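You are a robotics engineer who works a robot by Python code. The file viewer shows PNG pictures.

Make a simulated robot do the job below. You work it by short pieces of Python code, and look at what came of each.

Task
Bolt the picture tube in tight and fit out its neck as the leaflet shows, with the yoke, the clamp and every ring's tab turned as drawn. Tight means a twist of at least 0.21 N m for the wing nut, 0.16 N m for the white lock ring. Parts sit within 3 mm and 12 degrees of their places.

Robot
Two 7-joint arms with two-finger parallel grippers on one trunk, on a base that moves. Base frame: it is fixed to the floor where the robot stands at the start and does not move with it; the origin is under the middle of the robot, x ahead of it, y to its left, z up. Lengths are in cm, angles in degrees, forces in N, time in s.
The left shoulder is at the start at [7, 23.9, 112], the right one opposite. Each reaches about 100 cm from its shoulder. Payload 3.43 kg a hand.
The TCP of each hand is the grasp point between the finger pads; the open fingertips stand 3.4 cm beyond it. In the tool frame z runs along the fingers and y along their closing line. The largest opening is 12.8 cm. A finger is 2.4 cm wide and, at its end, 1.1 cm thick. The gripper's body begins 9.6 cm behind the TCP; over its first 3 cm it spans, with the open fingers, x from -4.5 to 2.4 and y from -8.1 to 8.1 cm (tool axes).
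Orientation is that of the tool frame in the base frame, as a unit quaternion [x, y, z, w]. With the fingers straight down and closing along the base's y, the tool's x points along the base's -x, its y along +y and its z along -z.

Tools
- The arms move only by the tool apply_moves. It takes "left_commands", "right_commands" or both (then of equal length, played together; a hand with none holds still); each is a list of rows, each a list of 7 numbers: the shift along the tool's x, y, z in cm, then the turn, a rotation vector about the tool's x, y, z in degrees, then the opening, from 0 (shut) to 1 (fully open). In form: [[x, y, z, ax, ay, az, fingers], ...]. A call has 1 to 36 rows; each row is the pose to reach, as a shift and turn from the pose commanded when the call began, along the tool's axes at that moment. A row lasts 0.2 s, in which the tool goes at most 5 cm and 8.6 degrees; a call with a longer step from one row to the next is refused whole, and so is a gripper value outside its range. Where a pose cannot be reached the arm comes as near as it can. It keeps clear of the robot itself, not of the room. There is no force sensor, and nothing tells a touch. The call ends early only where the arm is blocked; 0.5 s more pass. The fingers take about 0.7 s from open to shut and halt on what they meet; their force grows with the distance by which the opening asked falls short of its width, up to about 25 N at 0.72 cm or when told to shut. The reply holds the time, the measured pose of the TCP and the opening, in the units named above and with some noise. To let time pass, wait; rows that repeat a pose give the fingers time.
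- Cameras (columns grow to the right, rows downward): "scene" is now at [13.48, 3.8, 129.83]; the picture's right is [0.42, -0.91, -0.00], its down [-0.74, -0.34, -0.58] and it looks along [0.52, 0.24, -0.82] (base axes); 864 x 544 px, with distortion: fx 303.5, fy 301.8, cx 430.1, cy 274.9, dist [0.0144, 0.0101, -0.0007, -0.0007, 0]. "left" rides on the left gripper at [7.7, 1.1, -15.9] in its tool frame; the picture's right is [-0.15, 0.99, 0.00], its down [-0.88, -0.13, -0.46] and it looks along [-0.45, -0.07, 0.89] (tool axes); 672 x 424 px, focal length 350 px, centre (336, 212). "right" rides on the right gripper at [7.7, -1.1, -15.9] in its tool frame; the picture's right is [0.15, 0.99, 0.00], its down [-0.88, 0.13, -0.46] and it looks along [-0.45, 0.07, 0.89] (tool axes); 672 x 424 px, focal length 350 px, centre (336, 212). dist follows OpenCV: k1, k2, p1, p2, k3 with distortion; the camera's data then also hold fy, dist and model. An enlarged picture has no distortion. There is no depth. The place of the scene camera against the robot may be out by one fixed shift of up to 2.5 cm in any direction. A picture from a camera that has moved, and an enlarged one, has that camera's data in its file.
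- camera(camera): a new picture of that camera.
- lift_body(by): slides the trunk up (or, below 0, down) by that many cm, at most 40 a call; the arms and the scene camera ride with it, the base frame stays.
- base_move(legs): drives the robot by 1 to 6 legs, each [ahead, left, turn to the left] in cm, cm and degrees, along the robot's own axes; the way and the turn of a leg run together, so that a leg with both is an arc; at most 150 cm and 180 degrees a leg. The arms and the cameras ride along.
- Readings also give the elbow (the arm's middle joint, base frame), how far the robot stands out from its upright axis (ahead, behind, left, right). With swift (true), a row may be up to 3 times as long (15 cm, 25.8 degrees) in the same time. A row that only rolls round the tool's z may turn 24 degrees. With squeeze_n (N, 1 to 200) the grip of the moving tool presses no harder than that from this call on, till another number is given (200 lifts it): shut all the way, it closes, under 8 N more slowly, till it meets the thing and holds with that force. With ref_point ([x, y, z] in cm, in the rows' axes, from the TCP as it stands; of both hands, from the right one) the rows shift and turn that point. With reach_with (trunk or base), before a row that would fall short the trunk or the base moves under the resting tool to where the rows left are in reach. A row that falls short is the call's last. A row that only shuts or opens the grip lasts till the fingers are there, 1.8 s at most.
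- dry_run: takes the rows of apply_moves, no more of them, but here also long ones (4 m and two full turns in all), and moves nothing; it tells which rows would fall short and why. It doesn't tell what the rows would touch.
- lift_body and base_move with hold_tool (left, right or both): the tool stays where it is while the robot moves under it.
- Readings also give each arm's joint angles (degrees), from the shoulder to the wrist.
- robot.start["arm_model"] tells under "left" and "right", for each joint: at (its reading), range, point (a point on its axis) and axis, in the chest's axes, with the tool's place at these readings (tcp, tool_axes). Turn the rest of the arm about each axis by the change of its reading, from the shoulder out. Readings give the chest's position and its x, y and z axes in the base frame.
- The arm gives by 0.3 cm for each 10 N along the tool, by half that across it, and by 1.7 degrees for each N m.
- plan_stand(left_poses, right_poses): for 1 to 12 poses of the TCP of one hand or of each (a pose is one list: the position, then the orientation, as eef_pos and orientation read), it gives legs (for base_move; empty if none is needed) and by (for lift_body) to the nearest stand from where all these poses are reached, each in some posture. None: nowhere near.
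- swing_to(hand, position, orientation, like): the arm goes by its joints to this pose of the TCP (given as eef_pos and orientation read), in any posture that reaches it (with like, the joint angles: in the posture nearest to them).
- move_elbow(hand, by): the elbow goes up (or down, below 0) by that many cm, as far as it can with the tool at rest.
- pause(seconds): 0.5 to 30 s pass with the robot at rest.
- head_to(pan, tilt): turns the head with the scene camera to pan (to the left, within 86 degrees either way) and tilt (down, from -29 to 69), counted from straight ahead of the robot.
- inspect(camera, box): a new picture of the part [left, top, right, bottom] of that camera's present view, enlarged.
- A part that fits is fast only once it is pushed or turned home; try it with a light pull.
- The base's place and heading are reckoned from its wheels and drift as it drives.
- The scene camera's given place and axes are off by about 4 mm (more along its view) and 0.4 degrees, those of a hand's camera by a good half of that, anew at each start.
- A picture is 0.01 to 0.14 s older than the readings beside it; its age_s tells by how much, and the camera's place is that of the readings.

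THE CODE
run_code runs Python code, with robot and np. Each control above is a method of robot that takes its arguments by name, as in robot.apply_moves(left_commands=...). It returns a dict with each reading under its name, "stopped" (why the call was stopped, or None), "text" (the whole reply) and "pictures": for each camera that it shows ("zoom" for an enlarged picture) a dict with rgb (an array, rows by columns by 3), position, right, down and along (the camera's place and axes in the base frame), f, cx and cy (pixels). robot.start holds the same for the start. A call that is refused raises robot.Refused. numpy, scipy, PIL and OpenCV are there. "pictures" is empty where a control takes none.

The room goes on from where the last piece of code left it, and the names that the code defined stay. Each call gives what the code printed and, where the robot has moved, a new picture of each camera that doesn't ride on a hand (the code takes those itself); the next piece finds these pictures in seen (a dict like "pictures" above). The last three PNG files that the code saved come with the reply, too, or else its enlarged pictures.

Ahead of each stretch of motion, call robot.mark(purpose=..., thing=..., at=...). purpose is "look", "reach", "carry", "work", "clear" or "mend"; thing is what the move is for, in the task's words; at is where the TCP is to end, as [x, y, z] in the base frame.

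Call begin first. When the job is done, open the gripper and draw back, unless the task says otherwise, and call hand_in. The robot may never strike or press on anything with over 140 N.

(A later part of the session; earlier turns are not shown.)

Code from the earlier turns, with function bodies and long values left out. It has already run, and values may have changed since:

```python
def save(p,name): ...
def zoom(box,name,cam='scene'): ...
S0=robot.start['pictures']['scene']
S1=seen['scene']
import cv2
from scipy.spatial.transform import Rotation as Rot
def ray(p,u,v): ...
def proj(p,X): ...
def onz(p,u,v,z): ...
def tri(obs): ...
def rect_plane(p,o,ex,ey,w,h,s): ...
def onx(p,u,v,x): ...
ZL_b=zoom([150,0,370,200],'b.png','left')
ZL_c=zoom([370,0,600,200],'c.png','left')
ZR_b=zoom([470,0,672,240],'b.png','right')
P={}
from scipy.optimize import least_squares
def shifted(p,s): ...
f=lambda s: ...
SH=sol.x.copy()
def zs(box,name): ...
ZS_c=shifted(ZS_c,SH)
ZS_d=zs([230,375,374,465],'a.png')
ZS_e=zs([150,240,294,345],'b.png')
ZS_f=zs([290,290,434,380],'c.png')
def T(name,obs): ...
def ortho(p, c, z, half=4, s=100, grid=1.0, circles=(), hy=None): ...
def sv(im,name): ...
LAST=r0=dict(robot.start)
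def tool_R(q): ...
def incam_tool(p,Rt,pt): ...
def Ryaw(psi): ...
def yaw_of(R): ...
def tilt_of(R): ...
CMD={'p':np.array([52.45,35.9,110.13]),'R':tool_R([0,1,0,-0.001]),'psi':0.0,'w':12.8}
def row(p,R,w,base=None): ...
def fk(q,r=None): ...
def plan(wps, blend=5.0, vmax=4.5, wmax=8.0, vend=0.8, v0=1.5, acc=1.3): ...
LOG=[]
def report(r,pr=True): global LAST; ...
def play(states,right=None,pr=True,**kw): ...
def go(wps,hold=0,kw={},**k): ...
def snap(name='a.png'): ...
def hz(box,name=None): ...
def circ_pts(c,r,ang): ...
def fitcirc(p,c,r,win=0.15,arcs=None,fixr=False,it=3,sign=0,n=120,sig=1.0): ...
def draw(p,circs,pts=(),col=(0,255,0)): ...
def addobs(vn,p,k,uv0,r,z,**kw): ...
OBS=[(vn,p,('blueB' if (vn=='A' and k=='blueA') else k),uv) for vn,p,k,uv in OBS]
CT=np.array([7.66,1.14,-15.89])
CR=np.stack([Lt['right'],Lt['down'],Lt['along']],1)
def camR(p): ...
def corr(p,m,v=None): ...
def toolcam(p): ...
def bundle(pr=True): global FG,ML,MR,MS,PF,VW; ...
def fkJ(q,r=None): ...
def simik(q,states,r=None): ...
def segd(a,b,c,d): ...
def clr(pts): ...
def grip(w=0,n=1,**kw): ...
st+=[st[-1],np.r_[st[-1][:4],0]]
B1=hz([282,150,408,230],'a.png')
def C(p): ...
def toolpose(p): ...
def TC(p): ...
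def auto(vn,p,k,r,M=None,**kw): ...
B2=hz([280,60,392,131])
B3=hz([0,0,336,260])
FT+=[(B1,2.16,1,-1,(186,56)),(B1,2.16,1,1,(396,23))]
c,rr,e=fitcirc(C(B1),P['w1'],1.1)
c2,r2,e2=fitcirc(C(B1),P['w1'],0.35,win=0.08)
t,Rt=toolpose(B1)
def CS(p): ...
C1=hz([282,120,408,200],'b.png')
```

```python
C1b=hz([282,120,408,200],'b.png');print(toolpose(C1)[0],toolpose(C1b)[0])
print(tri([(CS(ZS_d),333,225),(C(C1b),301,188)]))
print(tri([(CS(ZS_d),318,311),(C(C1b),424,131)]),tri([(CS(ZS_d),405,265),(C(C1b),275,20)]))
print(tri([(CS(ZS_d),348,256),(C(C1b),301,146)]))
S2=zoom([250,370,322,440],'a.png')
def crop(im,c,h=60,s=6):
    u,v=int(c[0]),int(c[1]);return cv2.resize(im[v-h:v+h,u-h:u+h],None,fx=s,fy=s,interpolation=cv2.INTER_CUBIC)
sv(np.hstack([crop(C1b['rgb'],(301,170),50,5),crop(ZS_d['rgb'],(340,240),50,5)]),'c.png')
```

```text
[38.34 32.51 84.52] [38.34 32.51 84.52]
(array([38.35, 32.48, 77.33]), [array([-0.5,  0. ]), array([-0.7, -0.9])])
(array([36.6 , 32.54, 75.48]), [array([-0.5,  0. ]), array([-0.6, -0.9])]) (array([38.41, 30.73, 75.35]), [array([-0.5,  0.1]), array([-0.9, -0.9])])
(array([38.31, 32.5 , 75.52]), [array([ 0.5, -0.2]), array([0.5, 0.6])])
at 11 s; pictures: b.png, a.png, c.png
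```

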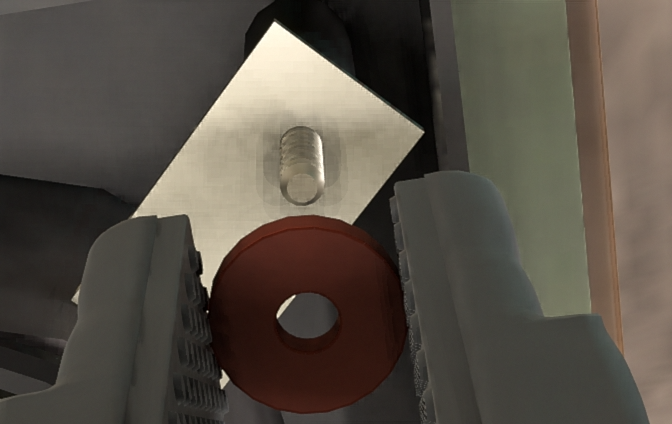

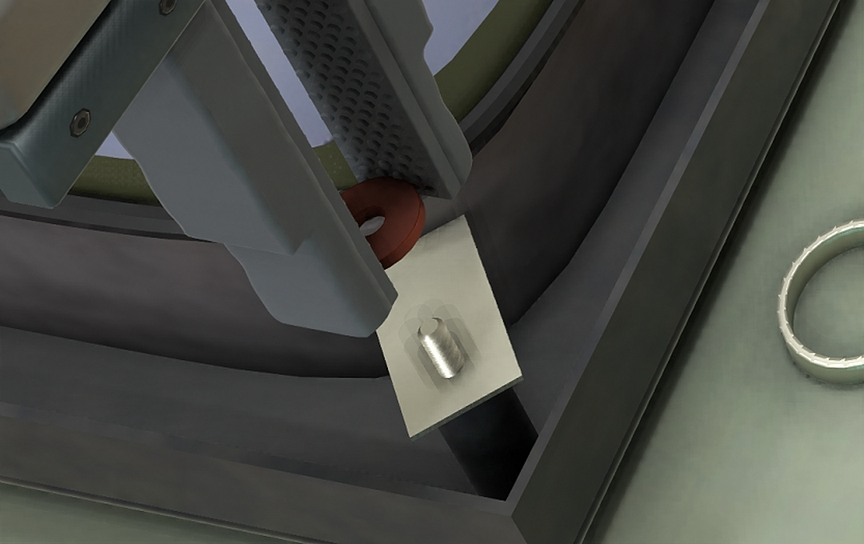

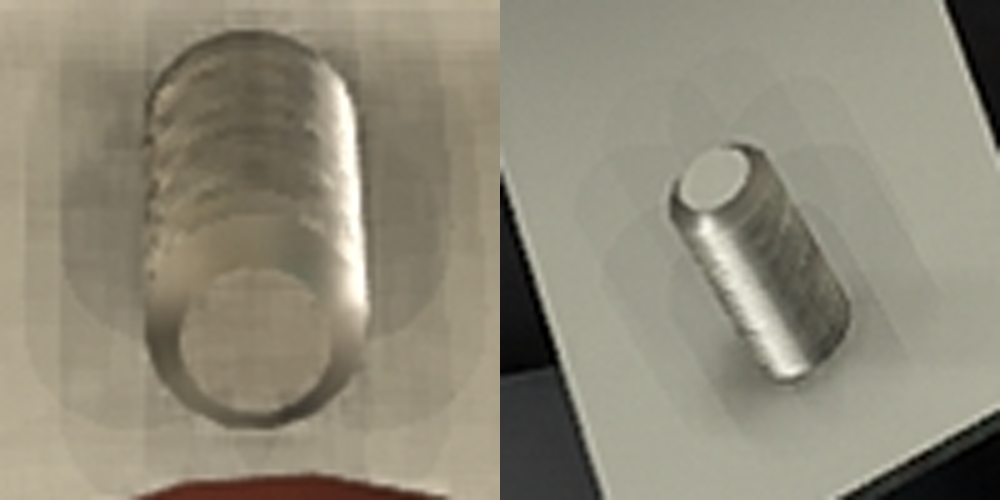

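```python
P['FR']=np.array([38.35,32.48,77.33]);ZPL=75.45
def now():
    p=robot.camera(camera='left')['pictures']['left'];return toolpose(p)
def off():
    t,R=now();return CMD['p']-t
def inhand(p,z,r,c0=(0,0),**kw):
    c,rr,e=fitcirc(TC(p),[c0[0],c0[1],z],r,**kw);return c,rr,e
h=inhand(C1b,2.8,0.35,c0=(-.07,0),win=0.06);print(h)
o=off();print(o)
tg=P['FR']-Ryaw(90)@[-0.07,0,0];tg[2]=80.8
go([(tg+o,90,0)],vmax=1.8,vend=0.5)
C2=hz([282,150,394,221]);t,Rt=toolpose(C2);print(t,tg,tilt_of(Rt),yaw_of(Rt))
def circ_tool(p,c,r): 
    t,Rt=toolpose(p);return (t+Rt@np.array(c),r)
sv(draw(C(C2),[circ_tool(C2,[-.07,0,2.8],.35),(P['FR'],0.2),(P['FR']-[0,0,.1],0.3)]),'a.png');save(C2,'b.png')
```

```text
(array([-0.08,  0.  ,  2.8 ]), np.float64(0.3623252632880376), 0.0043013705463220975)
[ 0.16  0.09 -0.02]
t=11.9 pos=[38.31 32.29 80.73] err=[-0.2  -0.21 -0.05] psi=90.0 dyaw=0.00 tilt=[ 0.24 -0.08] w=2.15 j=[94.4, 68.8, -111.5, 140.8, -102.9, 77.8, -16.9] elbow=[25.27, 62.6, 112.17] chestz=111.89 
[38.5  32.33 80.73] [38.35 32.41 80.8 ] [ 0.16 -0.04] 89.814195244638
at 12 s; pictures: scene, a.png, b.png
```

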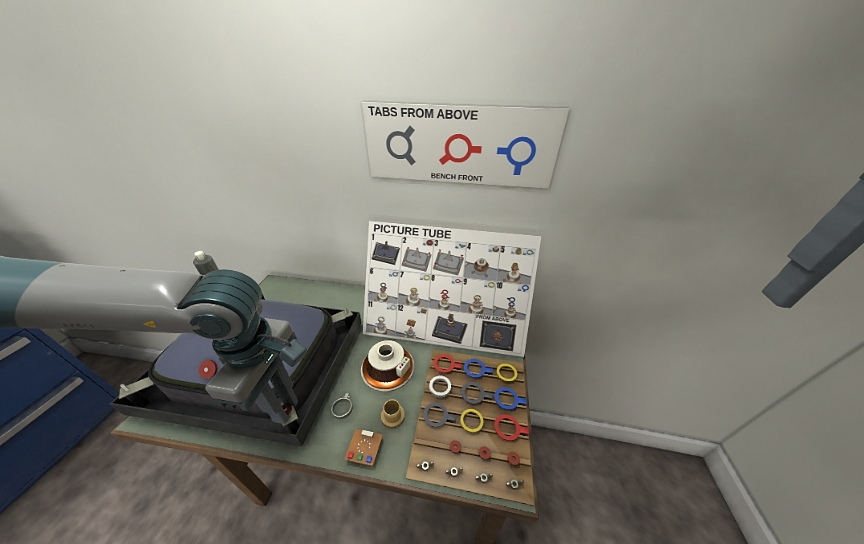

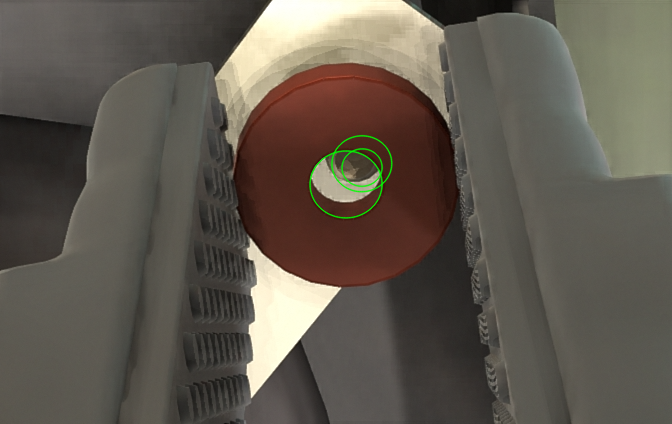

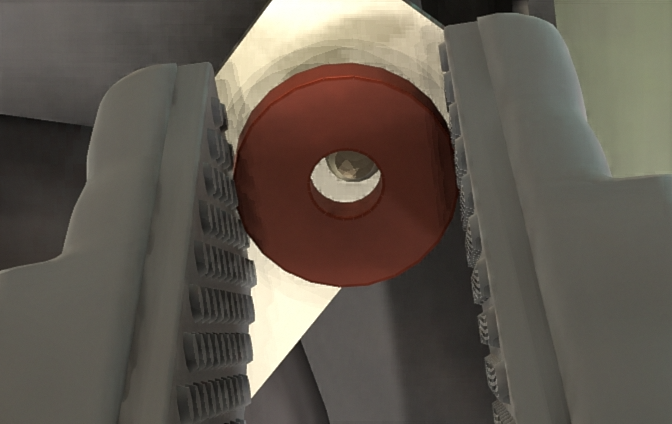

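```python
def ontool(p,u,v,z): return onz(TC(p),u,v,z)
print(ontool(C2,351,152.5,3.57), ontool(C2,351,181,3.57))
print(ontool(C1b,301,188,84.5-77.33))
print([ (l[1]-l[3]) for l in LOG])
sv(crop(draw(TC(C2),[(np.array([-.07,0,2.8]),.35),(np.array([-.07,0,3.2]),.35),(np.array([-.07,0,3.57]),.3),(np.array([-.07,0,3.47]),.2)]),(346,170),60,6),'a.png')
```

```text
[-0.05  0.07  3.57] [-0.35  0.02  3.57]
[0.03 0.   7.17]
[array([-0.03, -0.08, -0.32]), array([ 0.02, -0.05,  0.07]), array([0.3 , 0.14, 0.18]), array([0.2 , 0.21, 0.05])]
at 12 s; pictures: a.png
```

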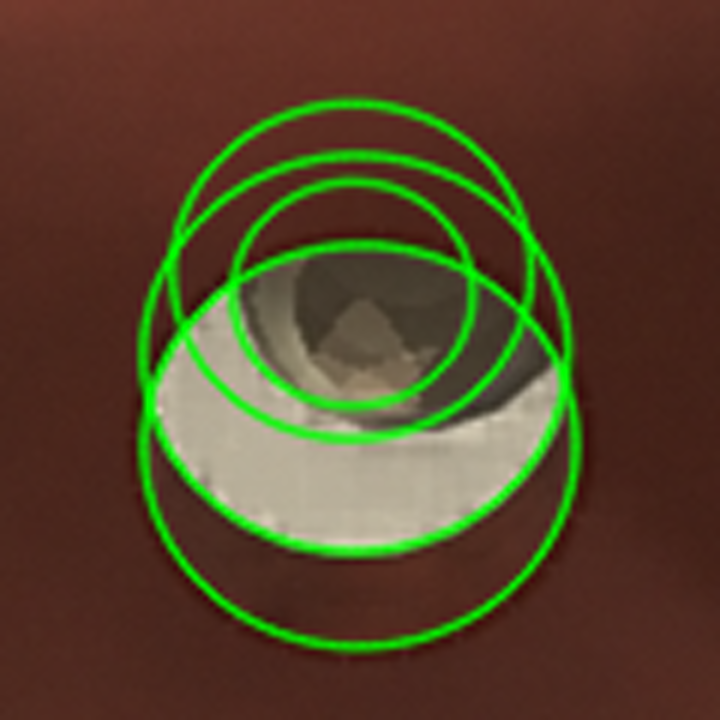

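```python
print(now()[0])
p1=CMD['p']+[-0.11,0,0]
go([(p1+[0,0,-0.1],90,0,0.3),(p1+[0,0,-1.8],90,0,0.7)],blend=0.05,v0=0.3,vend=0.4)
C3=hz([282,150,394,221],'a.png');print(toolpose(C3)[0],CMD['p'])
print(inhand(C3,2.8,1.1,c0=(-.07,0),win=0.06))
```

```text
[38.5  32.33 80.73]
t=12.8 pos=[38.26 32.52 78.93] err=[-0.14  0.02 -0.05] psi=90.0 dyaw=0.00 tilt=[0.16 0.  ] w=2.1 j=[91.9, 68.4, -112.3, 140.1, -105.8, 76.4, -16.6] elbow=[25.59, 62.51, 111.12] chestz=111.89 
[38.48 32.45 79.02] [38.4  32.5  78.98]
(array([-0.08,  0.02,  2.8 ]), np.float64(1.1359088373213546), 0.01393515270040957)
at 13 s; pictures: scene, a.png
```

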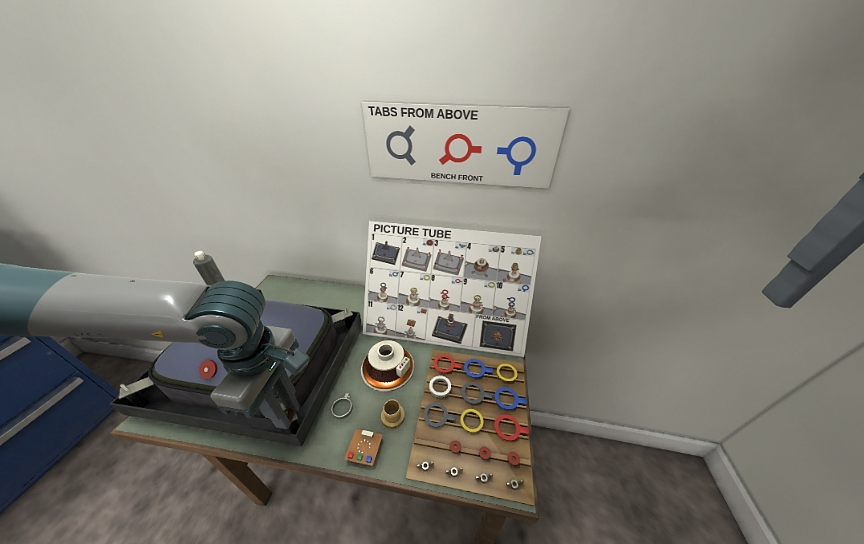

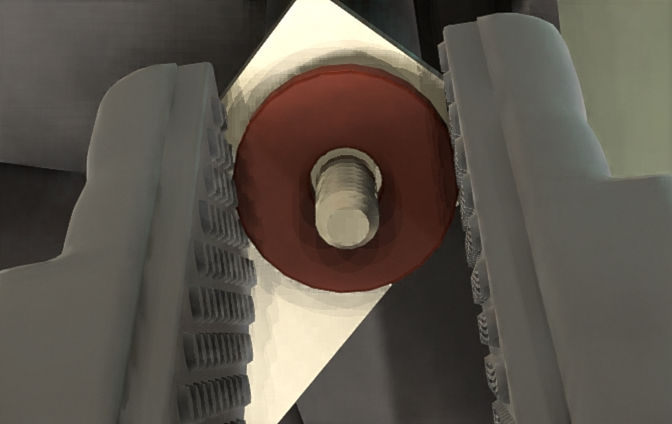

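```python
def rel(w,n=2):
    return [np.r_[CMD['p'],CMD['psi'],w]]*n
def release_go(w,wps,n=1,**k):
    pre=rel(w,n);CMD['w']=w
    return pre+list(plan(wps,**k))
def pick_washer(k,first):
    x,y=P[k][:2];y-=0.05
    robot.mark(purpose='reach',thing='washer',at=[x,y,72.2])
    st=list(plan(first+[([x,y,77.5],90,3.1),([x,y,72.2],90,3.1,2.0)],blend=4,vend=0.5))
    st+=[st[-1],np.r_[st[-1][:4],0]]
    play(st,squeeze_n=12)
def let_go(w,up,thing):
    p=CMD['p']+[0,0,up];robot.mark(purpose='clear',thing=thing,at=list(p))
    return release_go(w,[(p,CMD['psi'],w)],vend=2.5,v0=1.0)
robot.mark(purpose='clear',thing='washer on the front right stud',at=list(CMD['p']))
grip(3.1)
D0=hz([282,150,394,221],'a.png')
pick_washer('w2',[(CMD['p']+[0,0,5],90,3.1),([41,22,83],90,3.1)])
D1=hz([282,150,394,221],'b.png');print(toolpose(D1)[0],inhand(D1,2.8,0.35,c0=(-.07,0),win=0.12))
```

```text
t=13.4 pos=[38.23 32.5  78.95] err=[-0.17  0.   -0.03] psi=90.0 dyaw=0.00 tilt=[0.16 0.  ] w=3.1 j=[91.9, 68.4, -112.2, 140.1, -105.8, 76.4, -16.6] elbow=[25.59, 62.51, 111.12] chestz=111.89 
t=17.5 pos=[40.76  1.2  72.02] err=[-0.19 -0.18 -0.18] psi=90.0 dyaw=0.00 tilt=[ 0.08 -0.24] w=2.13 j=[81.3, 16.4, -108.9, 122.3, -109.2, 76.7, 19.5] elbow=[48.38, 33.05, 104.63] chestz=111.82 
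[40.76  1.1  72.12] (array([-0.2,  0. ,  2.8]), np.float64(0.27909482204872715), 0.010724935628813076)
at 18 s; pictures: scene, a.png, b.png
```

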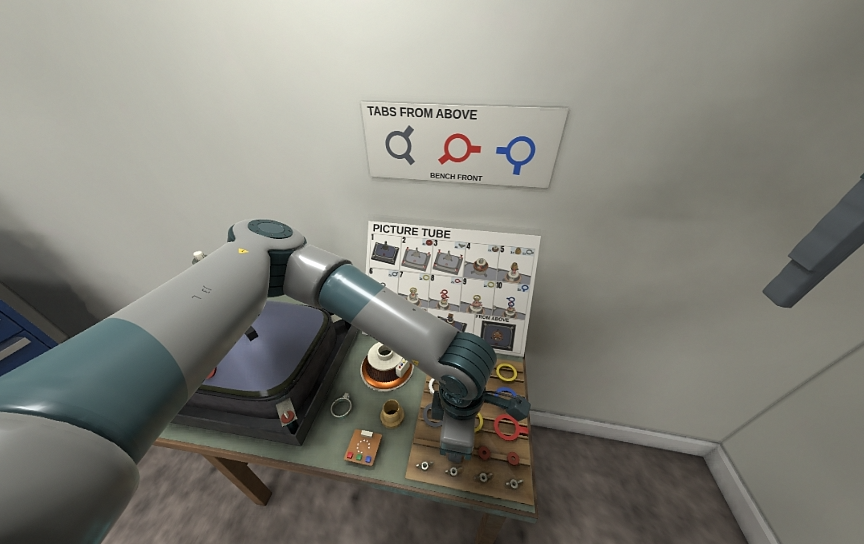

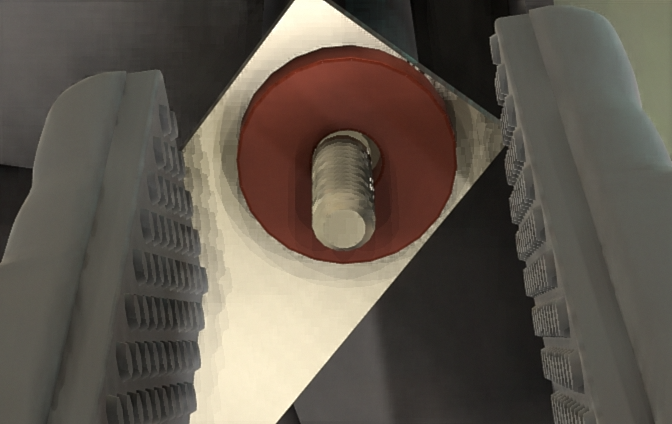

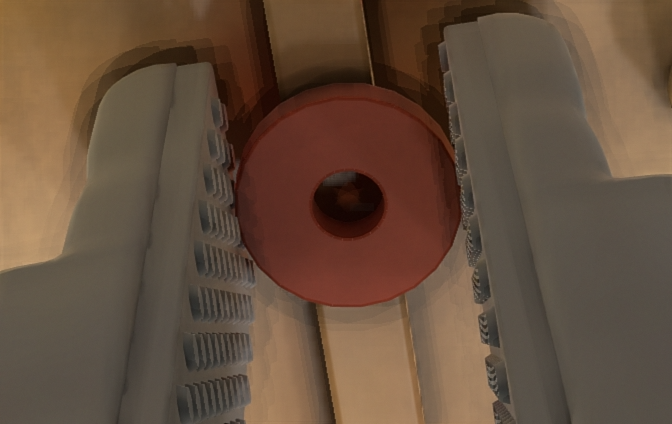

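```python
print(LAST['text'])
robot.mark(purpose='carry',thing='washer onto the front left stud',at=[38.4,66.4,79])
go([(CMD['p']+[0,0,8],90,0),([41,22,87],90,0),([38.5,42,89],90,0),([38.3,60,87],90,0),([38.35,66.3,84.5],90,0)],blend=6)
snap('a.png');E1=hz([282,120,408,200],'b.png');print(toolpose(E1)[0])
```

```text
clock: 17.5
left_eef_pos: [40.76, 1.2, 72.02]
left_orientation: [0.707, -0.707, 0.002, 0.001]
left_width: 2.13
left_joint angles: [81.3, 16.4, -108.9, 122.3, -109.2, 76.7, 19.5]
left_elbow: [48.38, 33.05, 104.63]
right_eef_pos: [44.31, -35.59, 113.14]
right_orientation: [0.001, 1.0, 0.0, -0.002]
right_width: 12.83
right_joint angles: [122.9, 63.4, -88.3, 117.4, -61.4, 109.9, -120.6]
right_elbow: [25.51, -60.83, 124.09]
left joints allow a turn about the tool's z of: [200.0, -170.0]
trunk travel left (down, up): [-60.0, 34.0]
robot x, y, heading: [0.02, -0.0, 0.1]
stands out: [56.3, 29.9, 40.6, 68.3]
chest position: [0.48, -0.1, 111.82]
chest axes: [[1.0, 0.0, -0.0036], [0.0, 1.0, 0.0013], [0.0036, -0.0013, 1.0]]
head pan, tilt: [10.0, 38.0]
t=22.0 pos=[38.29 66.15 84.24] err=[-0.06 -0.15 -0.26] psi=90.0 dyaw=0.00 tilt=[-0.08  0.24] w=2.13 j=[101.6, 98.1, -106.0, 104.5, -92.9, 85.9, -83.3] elbow=[4.38, 66.74, 110.5] chestz=111.97 
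[38.31 66.27 84.39]
at 22 s; pictures: scene, a.png, b.png
```

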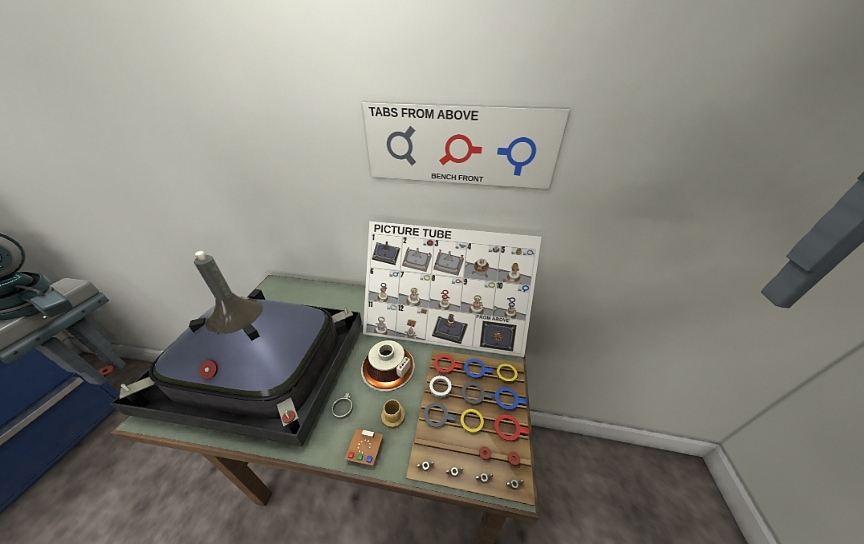

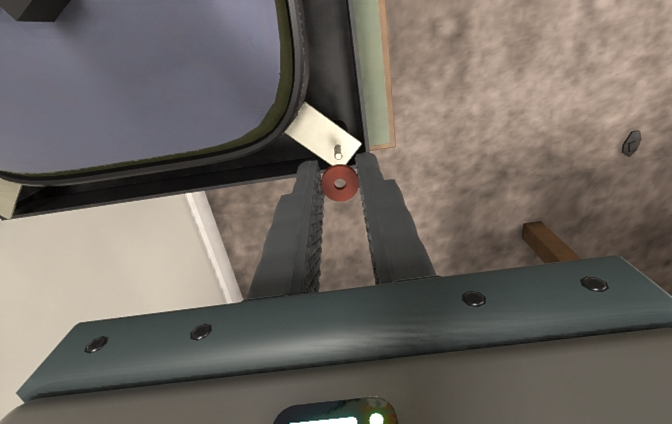

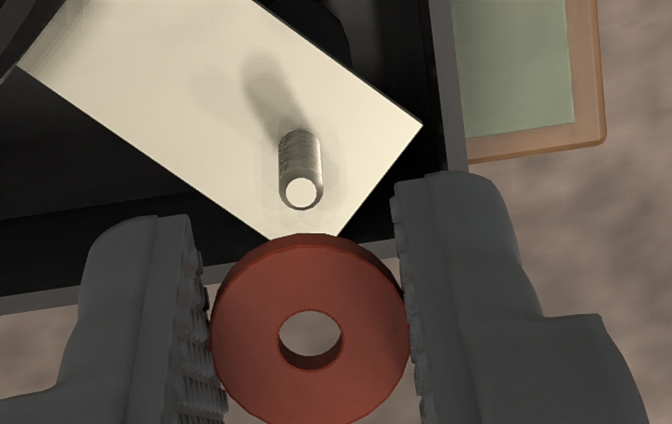

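```python
def pose(p):
    t,R=toolpose(p);return 0.5*(t+np.array(p['r']['left_eef_pos'])),R
def hole_bright(p,z,c0,r=0.35):
    return inhand(p,z,r,c0=c0,win=0.06,fixr=True)
hw=hole_bright(E1,2.7,ontool(E1,310,340,2.7)[:2]);print(hw)
t,Rt=pose(E1);s=ontool(E1,301,192.5,t[2]-77.33);print(s,t+Rt@s)
P['FL']=t+Rt@s
def over(s,h,gap,Rt=None):
    d=np.array([s[0]-h[0],s[1]-h[1],s[2]-h[2]-gap]);return CMD['p']+CMD['R']@d
hb=hw[0]+[0,0,0.4]
go([(over(s,hb,0.25),90,0)],vmax=1.8,vend=0.4)
def check(h,rh,rs,gap,name='a.png',box=[282,150,394,221],th=0.4):
    p=hz(box);q=TC(p)
    im=draw(q,[(h+[0,0,gap],rs-0.1),(h+[0,0,gap+.1],rs)]);c=proj(q,h)
    sv(np.hstack([crop(im,c,60,4),crop(p['rgb'],c,60,4)]),name);return p
E2=check(hb,.35,.3,.25);print(pose(E2)[0])
```

```text
(array([-0.25, -0.  ,  2.7 ]), 0.35, 0.001836602951780869)
[ 0.03 -0.    6.98] [38.3  66.21 77.33]
t=23.1 pos=[38.25 65.92 80.59] err=[-0.1  -0.11 -0.28] psi=90.0 dyaw=0.00 tilt=[0.   0.16] w=2.13 j=[98.3, 97.4, -108.9, 104.3, -93.9, 79.7, -82.6] elbow=[4.48, 66.91, 110.46] chestz=111.98 
[38.31 65.88 80.74]
at 23 s; pictures: scene, a.png
```

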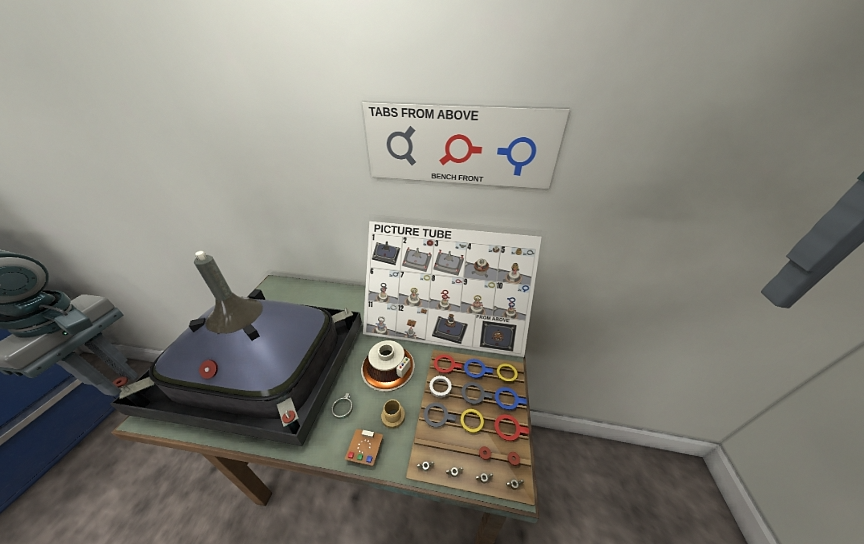

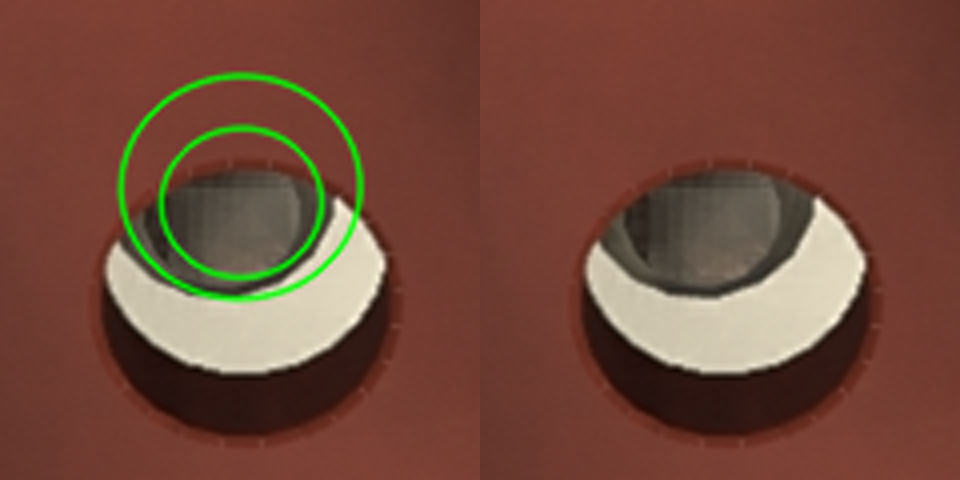

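```python
def slide(dxy,dz,v=0.7):
    p1=CMD['p']+CMD['R']@[dxy[0],dxy[1],0]
    return go([(p1+[0,0,-0.1],CMD['psi'],CMD['w'],0.35),(p1+[0,0,-dz],CMD['psi'],CMD['w'],v)],blend=0.05,v0=0.35,vend=0.4)
slide([0,-0.045],1.7)
E3=hz([282,150,394,221],'a.png');print(pose(E3)[0])
h=inhand(E3,2.7,1.1,c0=(-.25,0),win=0.08);print(h)
assert abs(h[0][0]+.25)<0.15 and pose(E3)[0][2]<79.15
robot.mark(purpose='clear',thing='washer on the front left stud',at=list(CMD['p']))
grip(3.1)
E4=hz([282,150,394,221],'b.png')
P['w3'][:2]+=[0.12,0.15]
pick_washer('w3',[(CMD['p']+[0,0,7],90,3.1),([38.3,56,88],90,3.1),([38.5,42,89],90,3.1),([41,20,85],90,3.1)])
F0=hz([282,150,394,221],'c.png');print(pose(F0)[0])
```

```text
t=24.0 pos=[38.34 65.95 79.31] err=[-0.05 -0.08  0.14] psi=90.0 dyaw=0.16 tilt=[-0.    0.32] w=2.18 j=[96.7, 96.7, -110.1, 103.6, -94.3, 77.1, -82.5] elbow=[5.27, 66.98, 110.74] chestz=111.89 
[38.31 65.95 79.31]
(array([-0.29, -0.02,  2.7 ]), np.float64(1.135113120498775), 0.013922673478505287)
Traceback (most recent call last):
  File "code32", line 8, in <module>
    assert abs(h[0][0]+.25)<0.15 and pose(E3)[0][2]<79.15
           ^^^^^^^^^^^^^^^^^^^^^^^^^^^^^^^^^^^^^^^^^^^^^^
AssertionError
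at 24 s; pictures: scene, a.png
```

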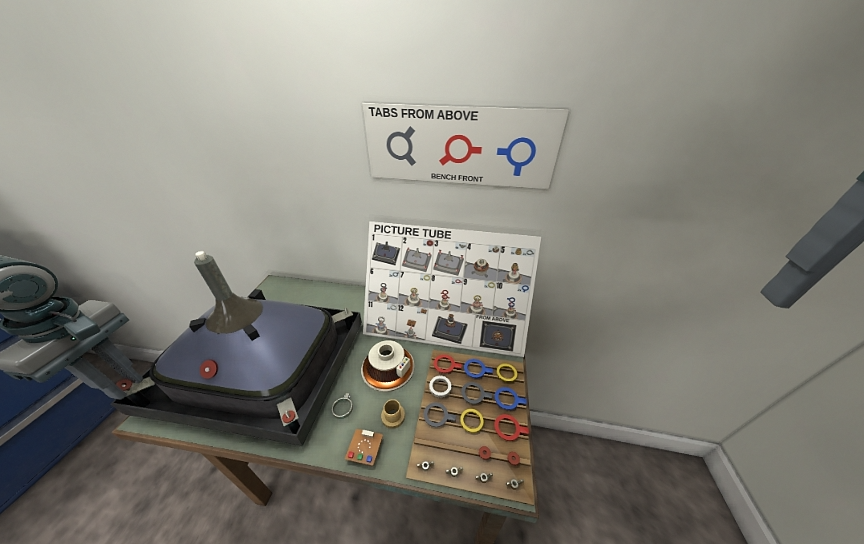

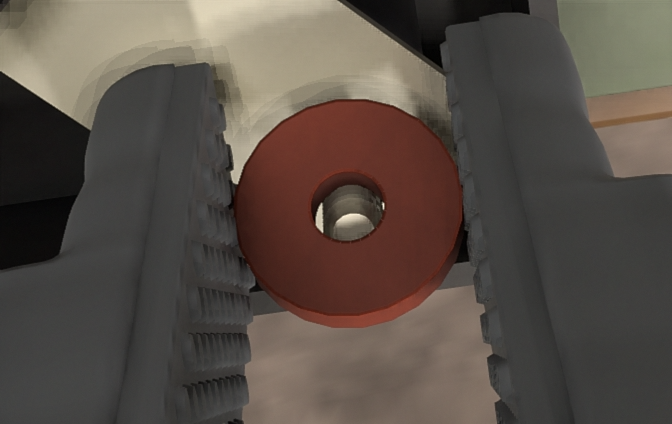

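```python
S3=zoom([85,350,165,420],'a.png');snap('b.png')
q=TC(E3);print(proj(q,[-.25,0,1.98]),proj(q,[-.25,0,2.7]))
t,Rt=pose(E3);print(proj(C(E3),P['FL']))
sv(crop(E3['rgb'],(350,212),130,3),'c.png')
```

```text
[350.36 235.32] [348.92 205.52]
[347.41 234.4 ]
at 24 s; pictures: a.png, b.png, c.png
```

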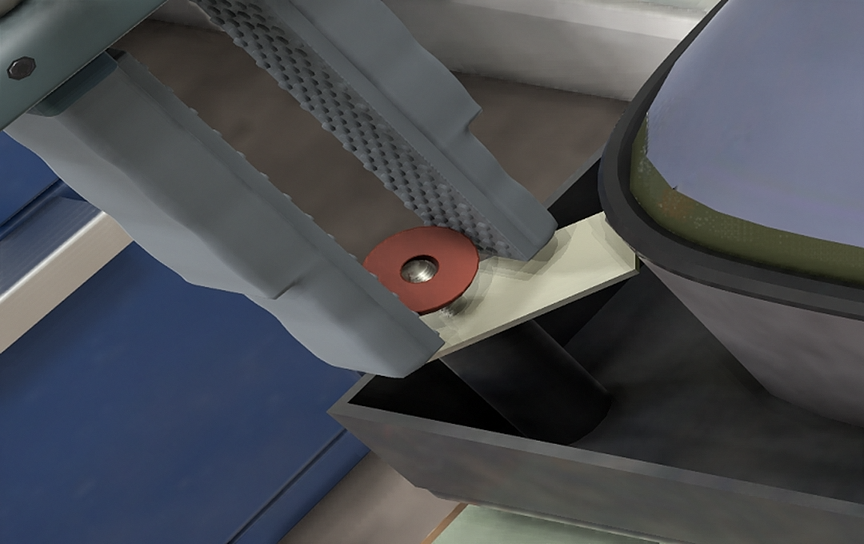

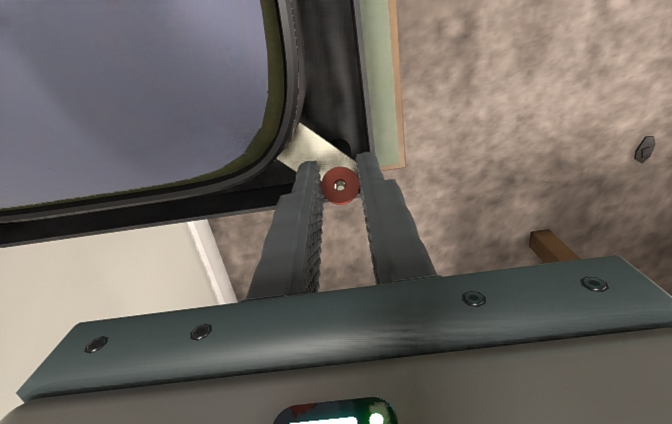

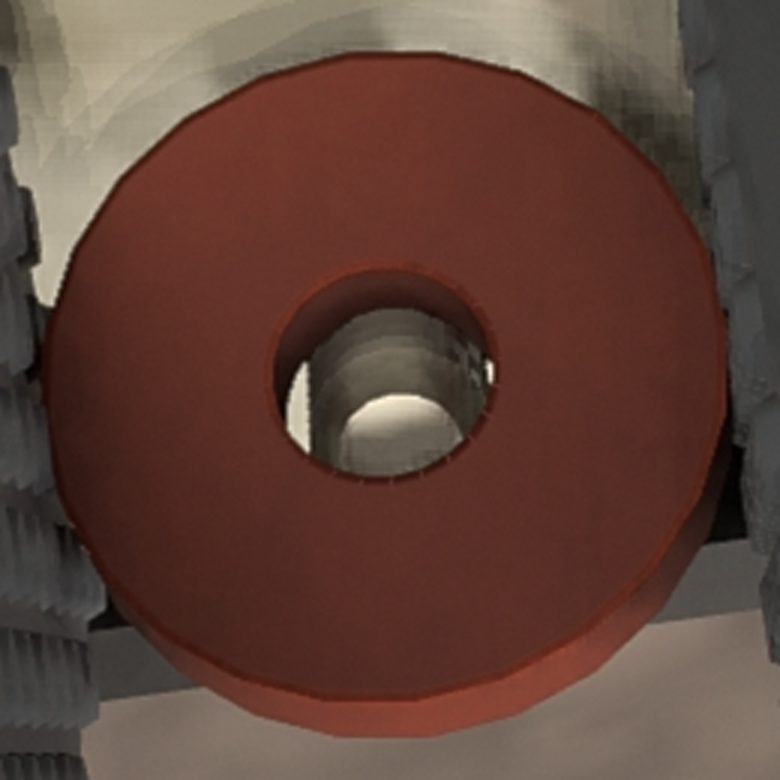

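```python
S3c=CS(shifted(S3,SH))
X,e=tri([(S3c,419.5,269.5),(C(E3),348.3,206.3)]);t,Rt=toolpose(E3);print(X,e,Rt.T@(X-t))
print('stud in S3',proj(S3c,P['FL']),proj(S3c,P['FL']-[0,0,1.88]))
print(tri([(S3c,411,263),(C(E3),353.5,233)]))
# top face outline in the hand camera
pts=np.array([(46,365),(75,245),(130,160),(200,108),(280,70),(360,52),(440,53),(520,72),(600,115),(665,175),(712,255),(727,340),(722,420),(690,520),(640,590),(560,655),(470,690),(385,700),(300,692),(210,660),(130,600),(75,520)])/3+[220,82]
q=TC(E3)
def f(x):
    n=Rot.from_rotvec([x[3],x[4],0],degrees=True).apply([0,0,1]);out=[]
    for u,v in pts:
        o,d=ray(q,u,v);Y=o+d*((x[:3]-o)@n)/(d@n);out.append(np.linalg.norm(Y-x[:3])-1.085)
    return out
for a in (-40,0,40):
    s=least_squares(f,[0,0,2.3,0,a]);print(s.x,s.cost)
print(inhand(E1,2.7,1.1,c0=(-.25,0),win=0.05,arcs=[(-60,60)]),inhand(E2,2.7,1.1,c0=(-.25,0),win=0.04))
```

```text
[38.32 65.81 77.5 ] [array([-5.1,  2.5]), array([-9.2, -3.5])] [ 0.16 -0.05  1.81]
stud in S3 [404.25 274.12] [448.56 315.33]
(array([38.33, 65.98, 77.7 ]), [array([-6.7,  3.2]), array([-12.3,  -4.8])])
[ -0.05   0.01   2.21   0.9  -42.51] 0.0003093201553083201
[-0.08  0.02  2.2   3.58 -3.12] 0.00030484687437192236
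[-0.08  0.02  2.2   3.58 -3.12] 0.00030484687437262503
(array([-0.37, -0.  ,  2.7 ]), np.float64(1.1939954202867087), 0.010616760461217623) (array([-0.25, -0.  ,  2.7 ]), np.float64(1.100665892521669), 0.005490024324685816)
at 24 s; pictures: none, as the robot has not moved
```

```python
for nm,p,uv in (('C3',C3,(347,228)),('D0',D0,(343,229))):
    t=pose(p)[0];z=t[2]-77.33
    c,rr,e=inhand(p,z,0.2,c0=ontool(p,*uv,z)[:2],win=0.05);print(nm,t,c,rr,e)
for nm,p,uv in (('C1b',C1b,(301,188)),('E1',E1,(301,192.5))):
    t=pose(p)[0];z=t[2]-77.33
    c,rr,e=inhand(p,z,0.2,c0=ontool(p,*uv,z)[:2],win=0.05);print(nm,t,c,rr,e)
z=pose(D0)[0][2]-ZPL-0.4
print('washer on lug',inhand(D0,z,1.1,c0=(-.05,0),win=0.05))
print('plate corner', ontool(C1b,424,131,pose(C1b)[0][2]-ZPL),ontool(D0,507,128,pose(D0)[0][2]-ZPL))
sv(np.hstack([crop(C3['rgb'],(347,190),130,2),crop(D0['rgb'],(347,190),130,2)]),'a.png')
```

```text
C3 [38.37 32.49 78.98] [-0.02  0.01  1.65] 0.19595769332175106 0.003546222943600713
D0 [38.33 32.47 79.  ] [-0.04 -0.03  1.67] 0.19552243166945918 0.0026343249250188328
C1b [38.27 32.49 84.42] [0.03 0.02 7.09] 0.2224516245050258 0.01606196230031008
E1 [38.3  66.21 84.31] [0.03 0.   6.98] 0.19762051420119275 0.0014850791908592592
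washer on lug (array([-0.01,  0.03,  3.15]), np.float64(1.0707608263434167), 0.005013128511279663)
plate corner [-0.02  1.74  8.97] [-0.03  1.64  3.55]
at 24 s; pictures: a.png
```

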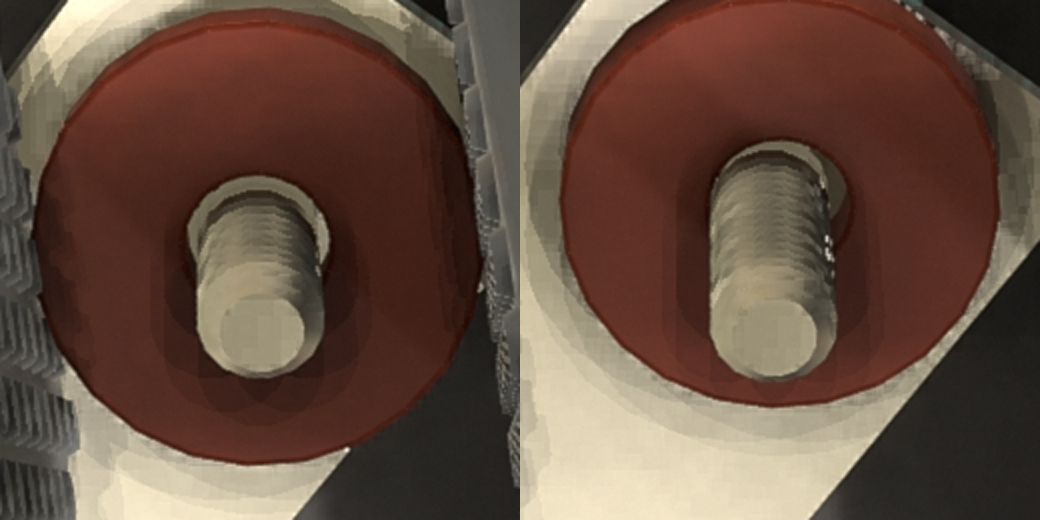

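```python
print(onz(CS(shifted(S0,SH)),228,250,0),onz(CS(shifted(S1,SH)),116,396,0),onz(CS(shifted(S1,SH)),0,505,0),onz(CS(shifted(S0,SH)),152,315,0))
def rows_about(cw,axis,ang,n,lift=0):
    out=[]
    for i in range(1,n+1):
        s=e_(i/n);Q=Rot.from_rotvec(np.array(axis)*ang*s,degrees=True).as_matrix()
        out.append((cw+Q@(CMD['p']-cw)+[0,0,lift*min(1,2.5*i/n)],Q@CMD['R']))
    return out
e_=lambda t:t*t*(3-2*t)
cw=CMD['p']+CMD['R']@[-.15,0,2.5]
PR=rows_about(cw,[1,0,0],-42,9,1.2)
print(robot.dry_run(left_commands=[row(p,R,0) for p,R in PR])['text'])
```

```text
[ 64.06 148.91   0.  ] [ 66.77 155.41   0.  ] [ 28.42 152.83   0.  ] [ 19.92 149.72   0.  ]
every row is in reach
at 24 s; pictures: scene
```

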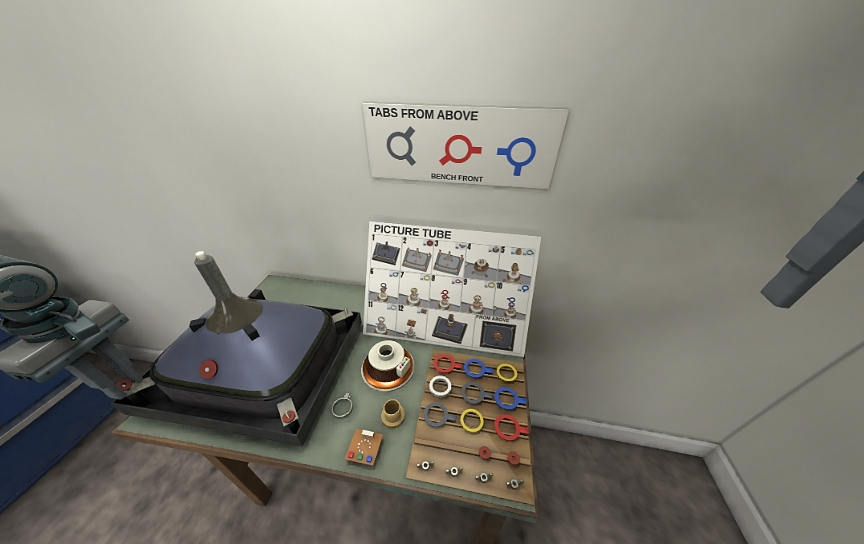

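```python
robot.mark(purpose='mend',thing='washer tipped in the fingers at the front left stud',at=list(CMD['p']+[0,0,1.5]))
go([(CMD['p']+[0,0,1.5],90,0)],v0=0.6,vmax=0.8,kw=dict(squeeze_n=25))
G1=hz([282,150,394,221],'a.png');S4=zoom([85,350,165,420],'b.png');print(pose(G1)[0])
sv(crop(G1['rgb'],(350,212),130,3),'c.png')
```

```text
t=24.9 pos=[38.26 65.97 80.4 ] err=[-0.13 -0.06 -0.27] psi=90.0 dyaw=0.16 tilt=[ 0.16 -0.16] w=2.08 j=[97.2, 97.3, -108.5, 103.9, -93.5, 78.9, -82.8] elbow=[4.74, 67.13, 110.49] chestz=111.85 
[38.28 65.98 80.41]
at 25 s; pictures: scene, a.png, b.png, c.png
```

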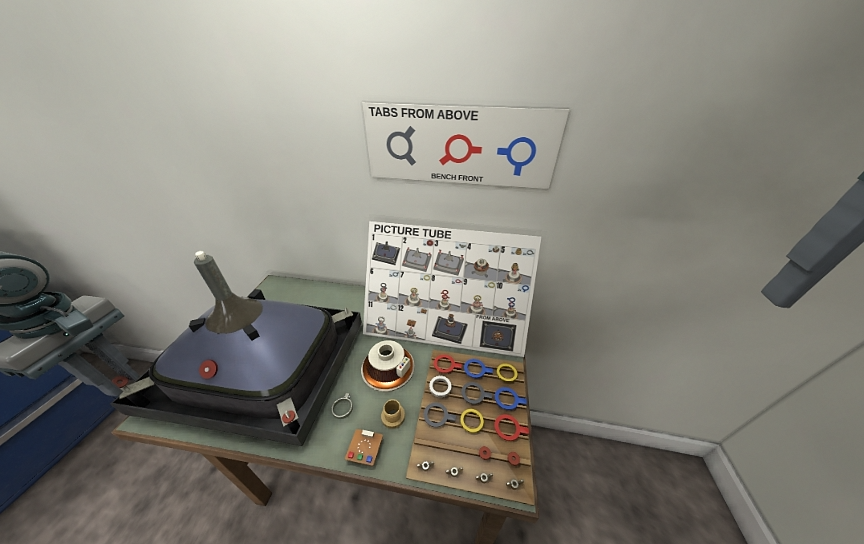

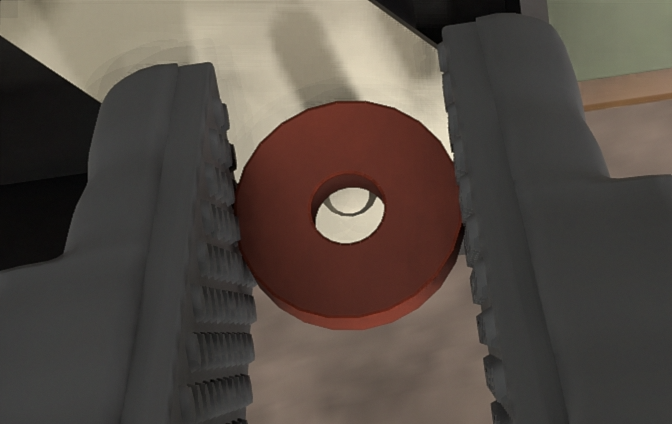

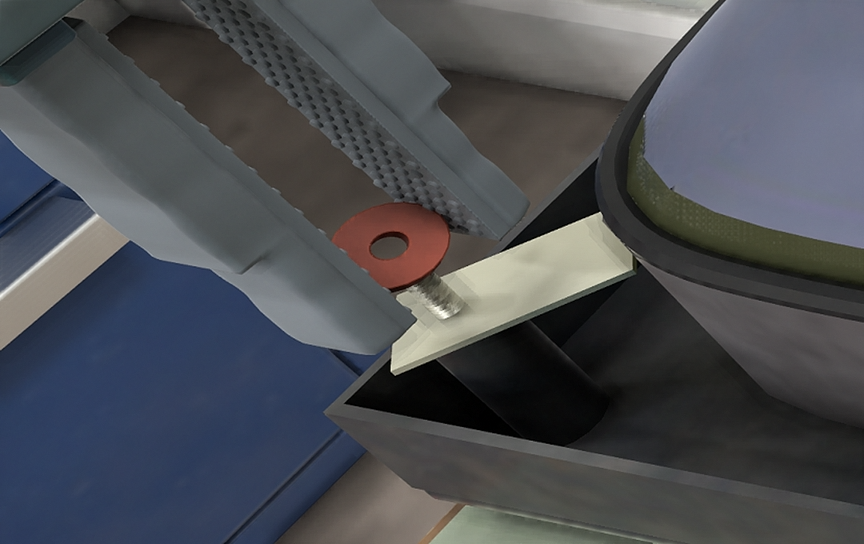

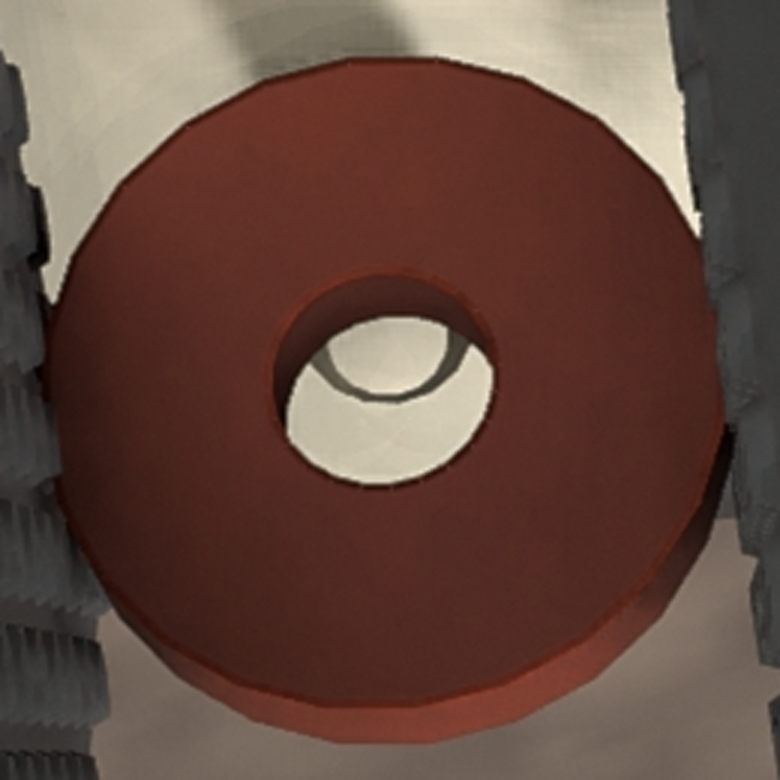

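```python
def playR(PRW,pr=True,**kw):
    rows=[row(p,R,w) for p,R,w in PRW]
    r=robot.apply_moves(left_commands=rows,**kw)
    p,R,w=PRW[-1];CMD.update(p=np.array(p),R=R,w=w)
    report(r,pr)
    if r['stopped']: print(r['text']); raise RuntimeError('stopped')
    return r
cw=CMD['p']+CMD['R']@[-.2,0,2.5]
PR=rows_about(cw,[1,0,0],-42,9,0.15)
playR([(p,R,0) for p,R in PR])
G2=hz([282,150,394,221],'a.png');S5=zoom([85,350,165,420],'b.png');print(pose(G2))
sv(crop(G2['rgb'],(350,212),130,3),'c.png')
```

```text
t=27.5 pos=[38.29 67.82 80.09] err=[-0.1   0.07 -0.22] psi=90.0 dyaw=0.09 tilt=[ -0.05 -38.22] w=2.08 j=[89.6, 87.9, -115.8, 64.0, -41.1, 88.6, -124.7] elbow=[11.46, 66.77, 110.79] chestz=111.85 
(array([38.27, 67.73, 80.08]), array([[-0.  , -1.  , -0.  ],
       [-0.75,  0.  , -0.67],
       [ 0.67, -0.  , -0.75]]))
at 28 s; pictures: scene, a.png, b.png, c.png
```

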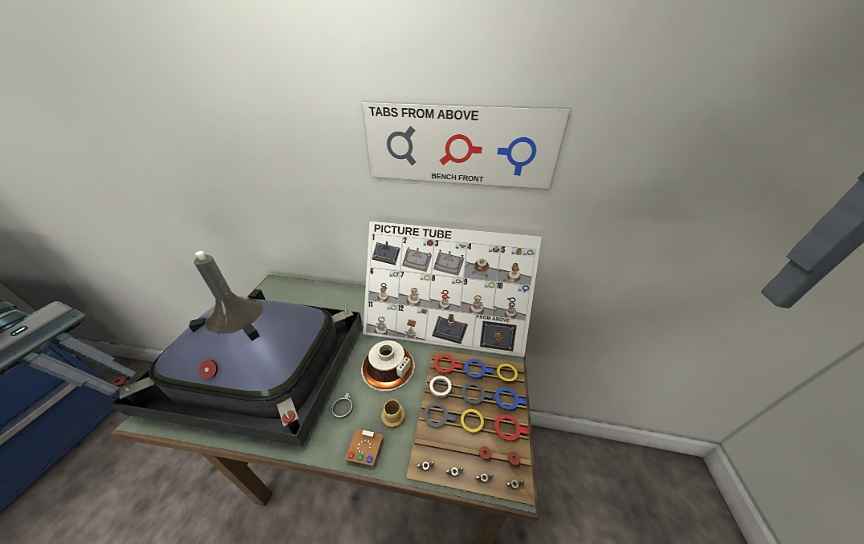

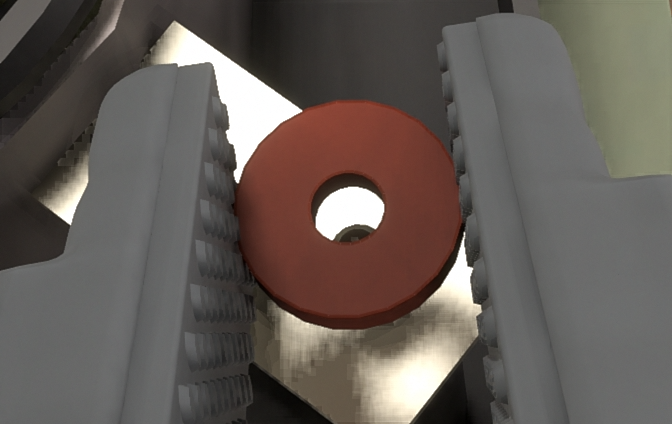

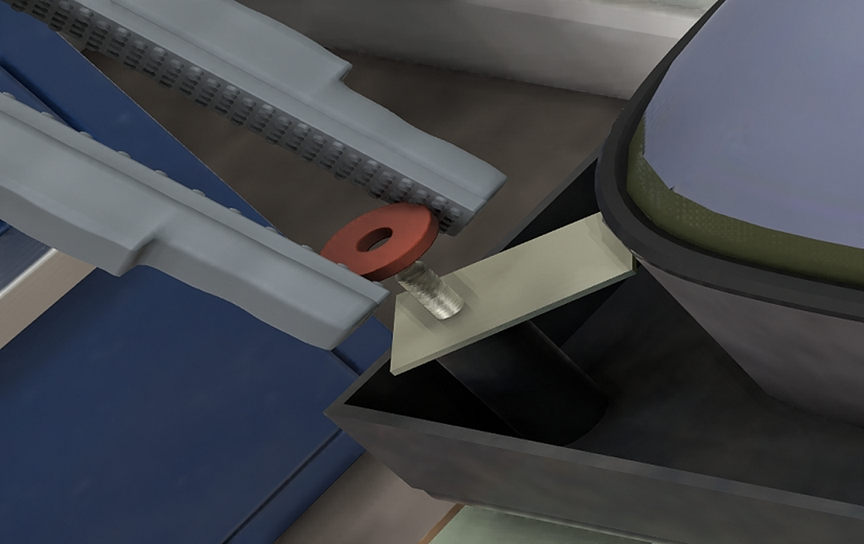

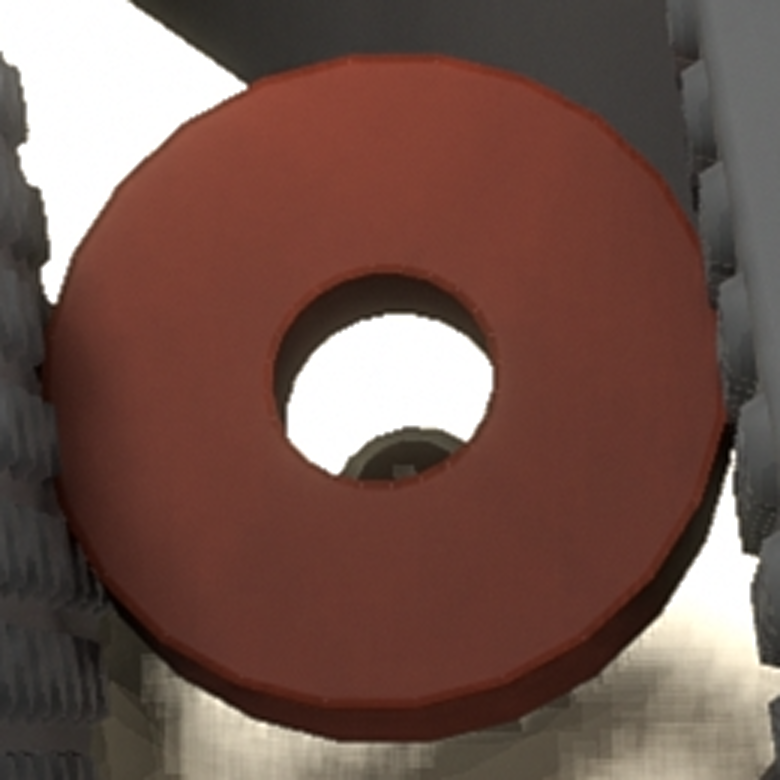

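```python
def Cm(p):
    q=C(p);t=toolpose(p)[0];q['position']=q['position']+pose(p)[0]-t;return q
def ctr(p,uv,z,r,arcs,**kw):
    q=Cm(p);c,rr,e=fitcirc(q,onz(q,*uv,z),r,arcs=arcs,fixr=True,win=0.04,**kw);return proj(q,c),c,e
g1=ctr(G1,(349.7,194),77.25,0.2,[(10,170)],sign=-1);g2=ctr(G2,(356,247),77.25,0.2,[(-140,-40)],sign=1);print(g1,g2)
X,e=tri([(Cm(G1),*g1[0]),(Cm(G2),*g2[0]),(Cm(E1),301,192.5),(Cm(E3),353.5,233)]);print(X,e)
S5c=CS(shifted(S5,SH));
sv(crop(S5['rgb'],(400,262),75,6),'a.png')
sv(draw(Cm(G2),[(g2[1],.2),(g2[1]-[0,0,.1],.3)]),'b.png')
```

```text
(array([349.09, 194.85]), array([38.29, 66.31, 77.25]), 0.00157799975825329) (array([357.41, 243.02]), array([38.26, 66.29, 77.25]), 0.006191725064817313)
[38.28 66.28 77.2 ] [array([ 0.5, -4.8]), array([-2.6,  0.2]), array([1.6, 1.8]), array([-0.1,  2.1])]
at 28 s; pictures: a.png, b.png
```

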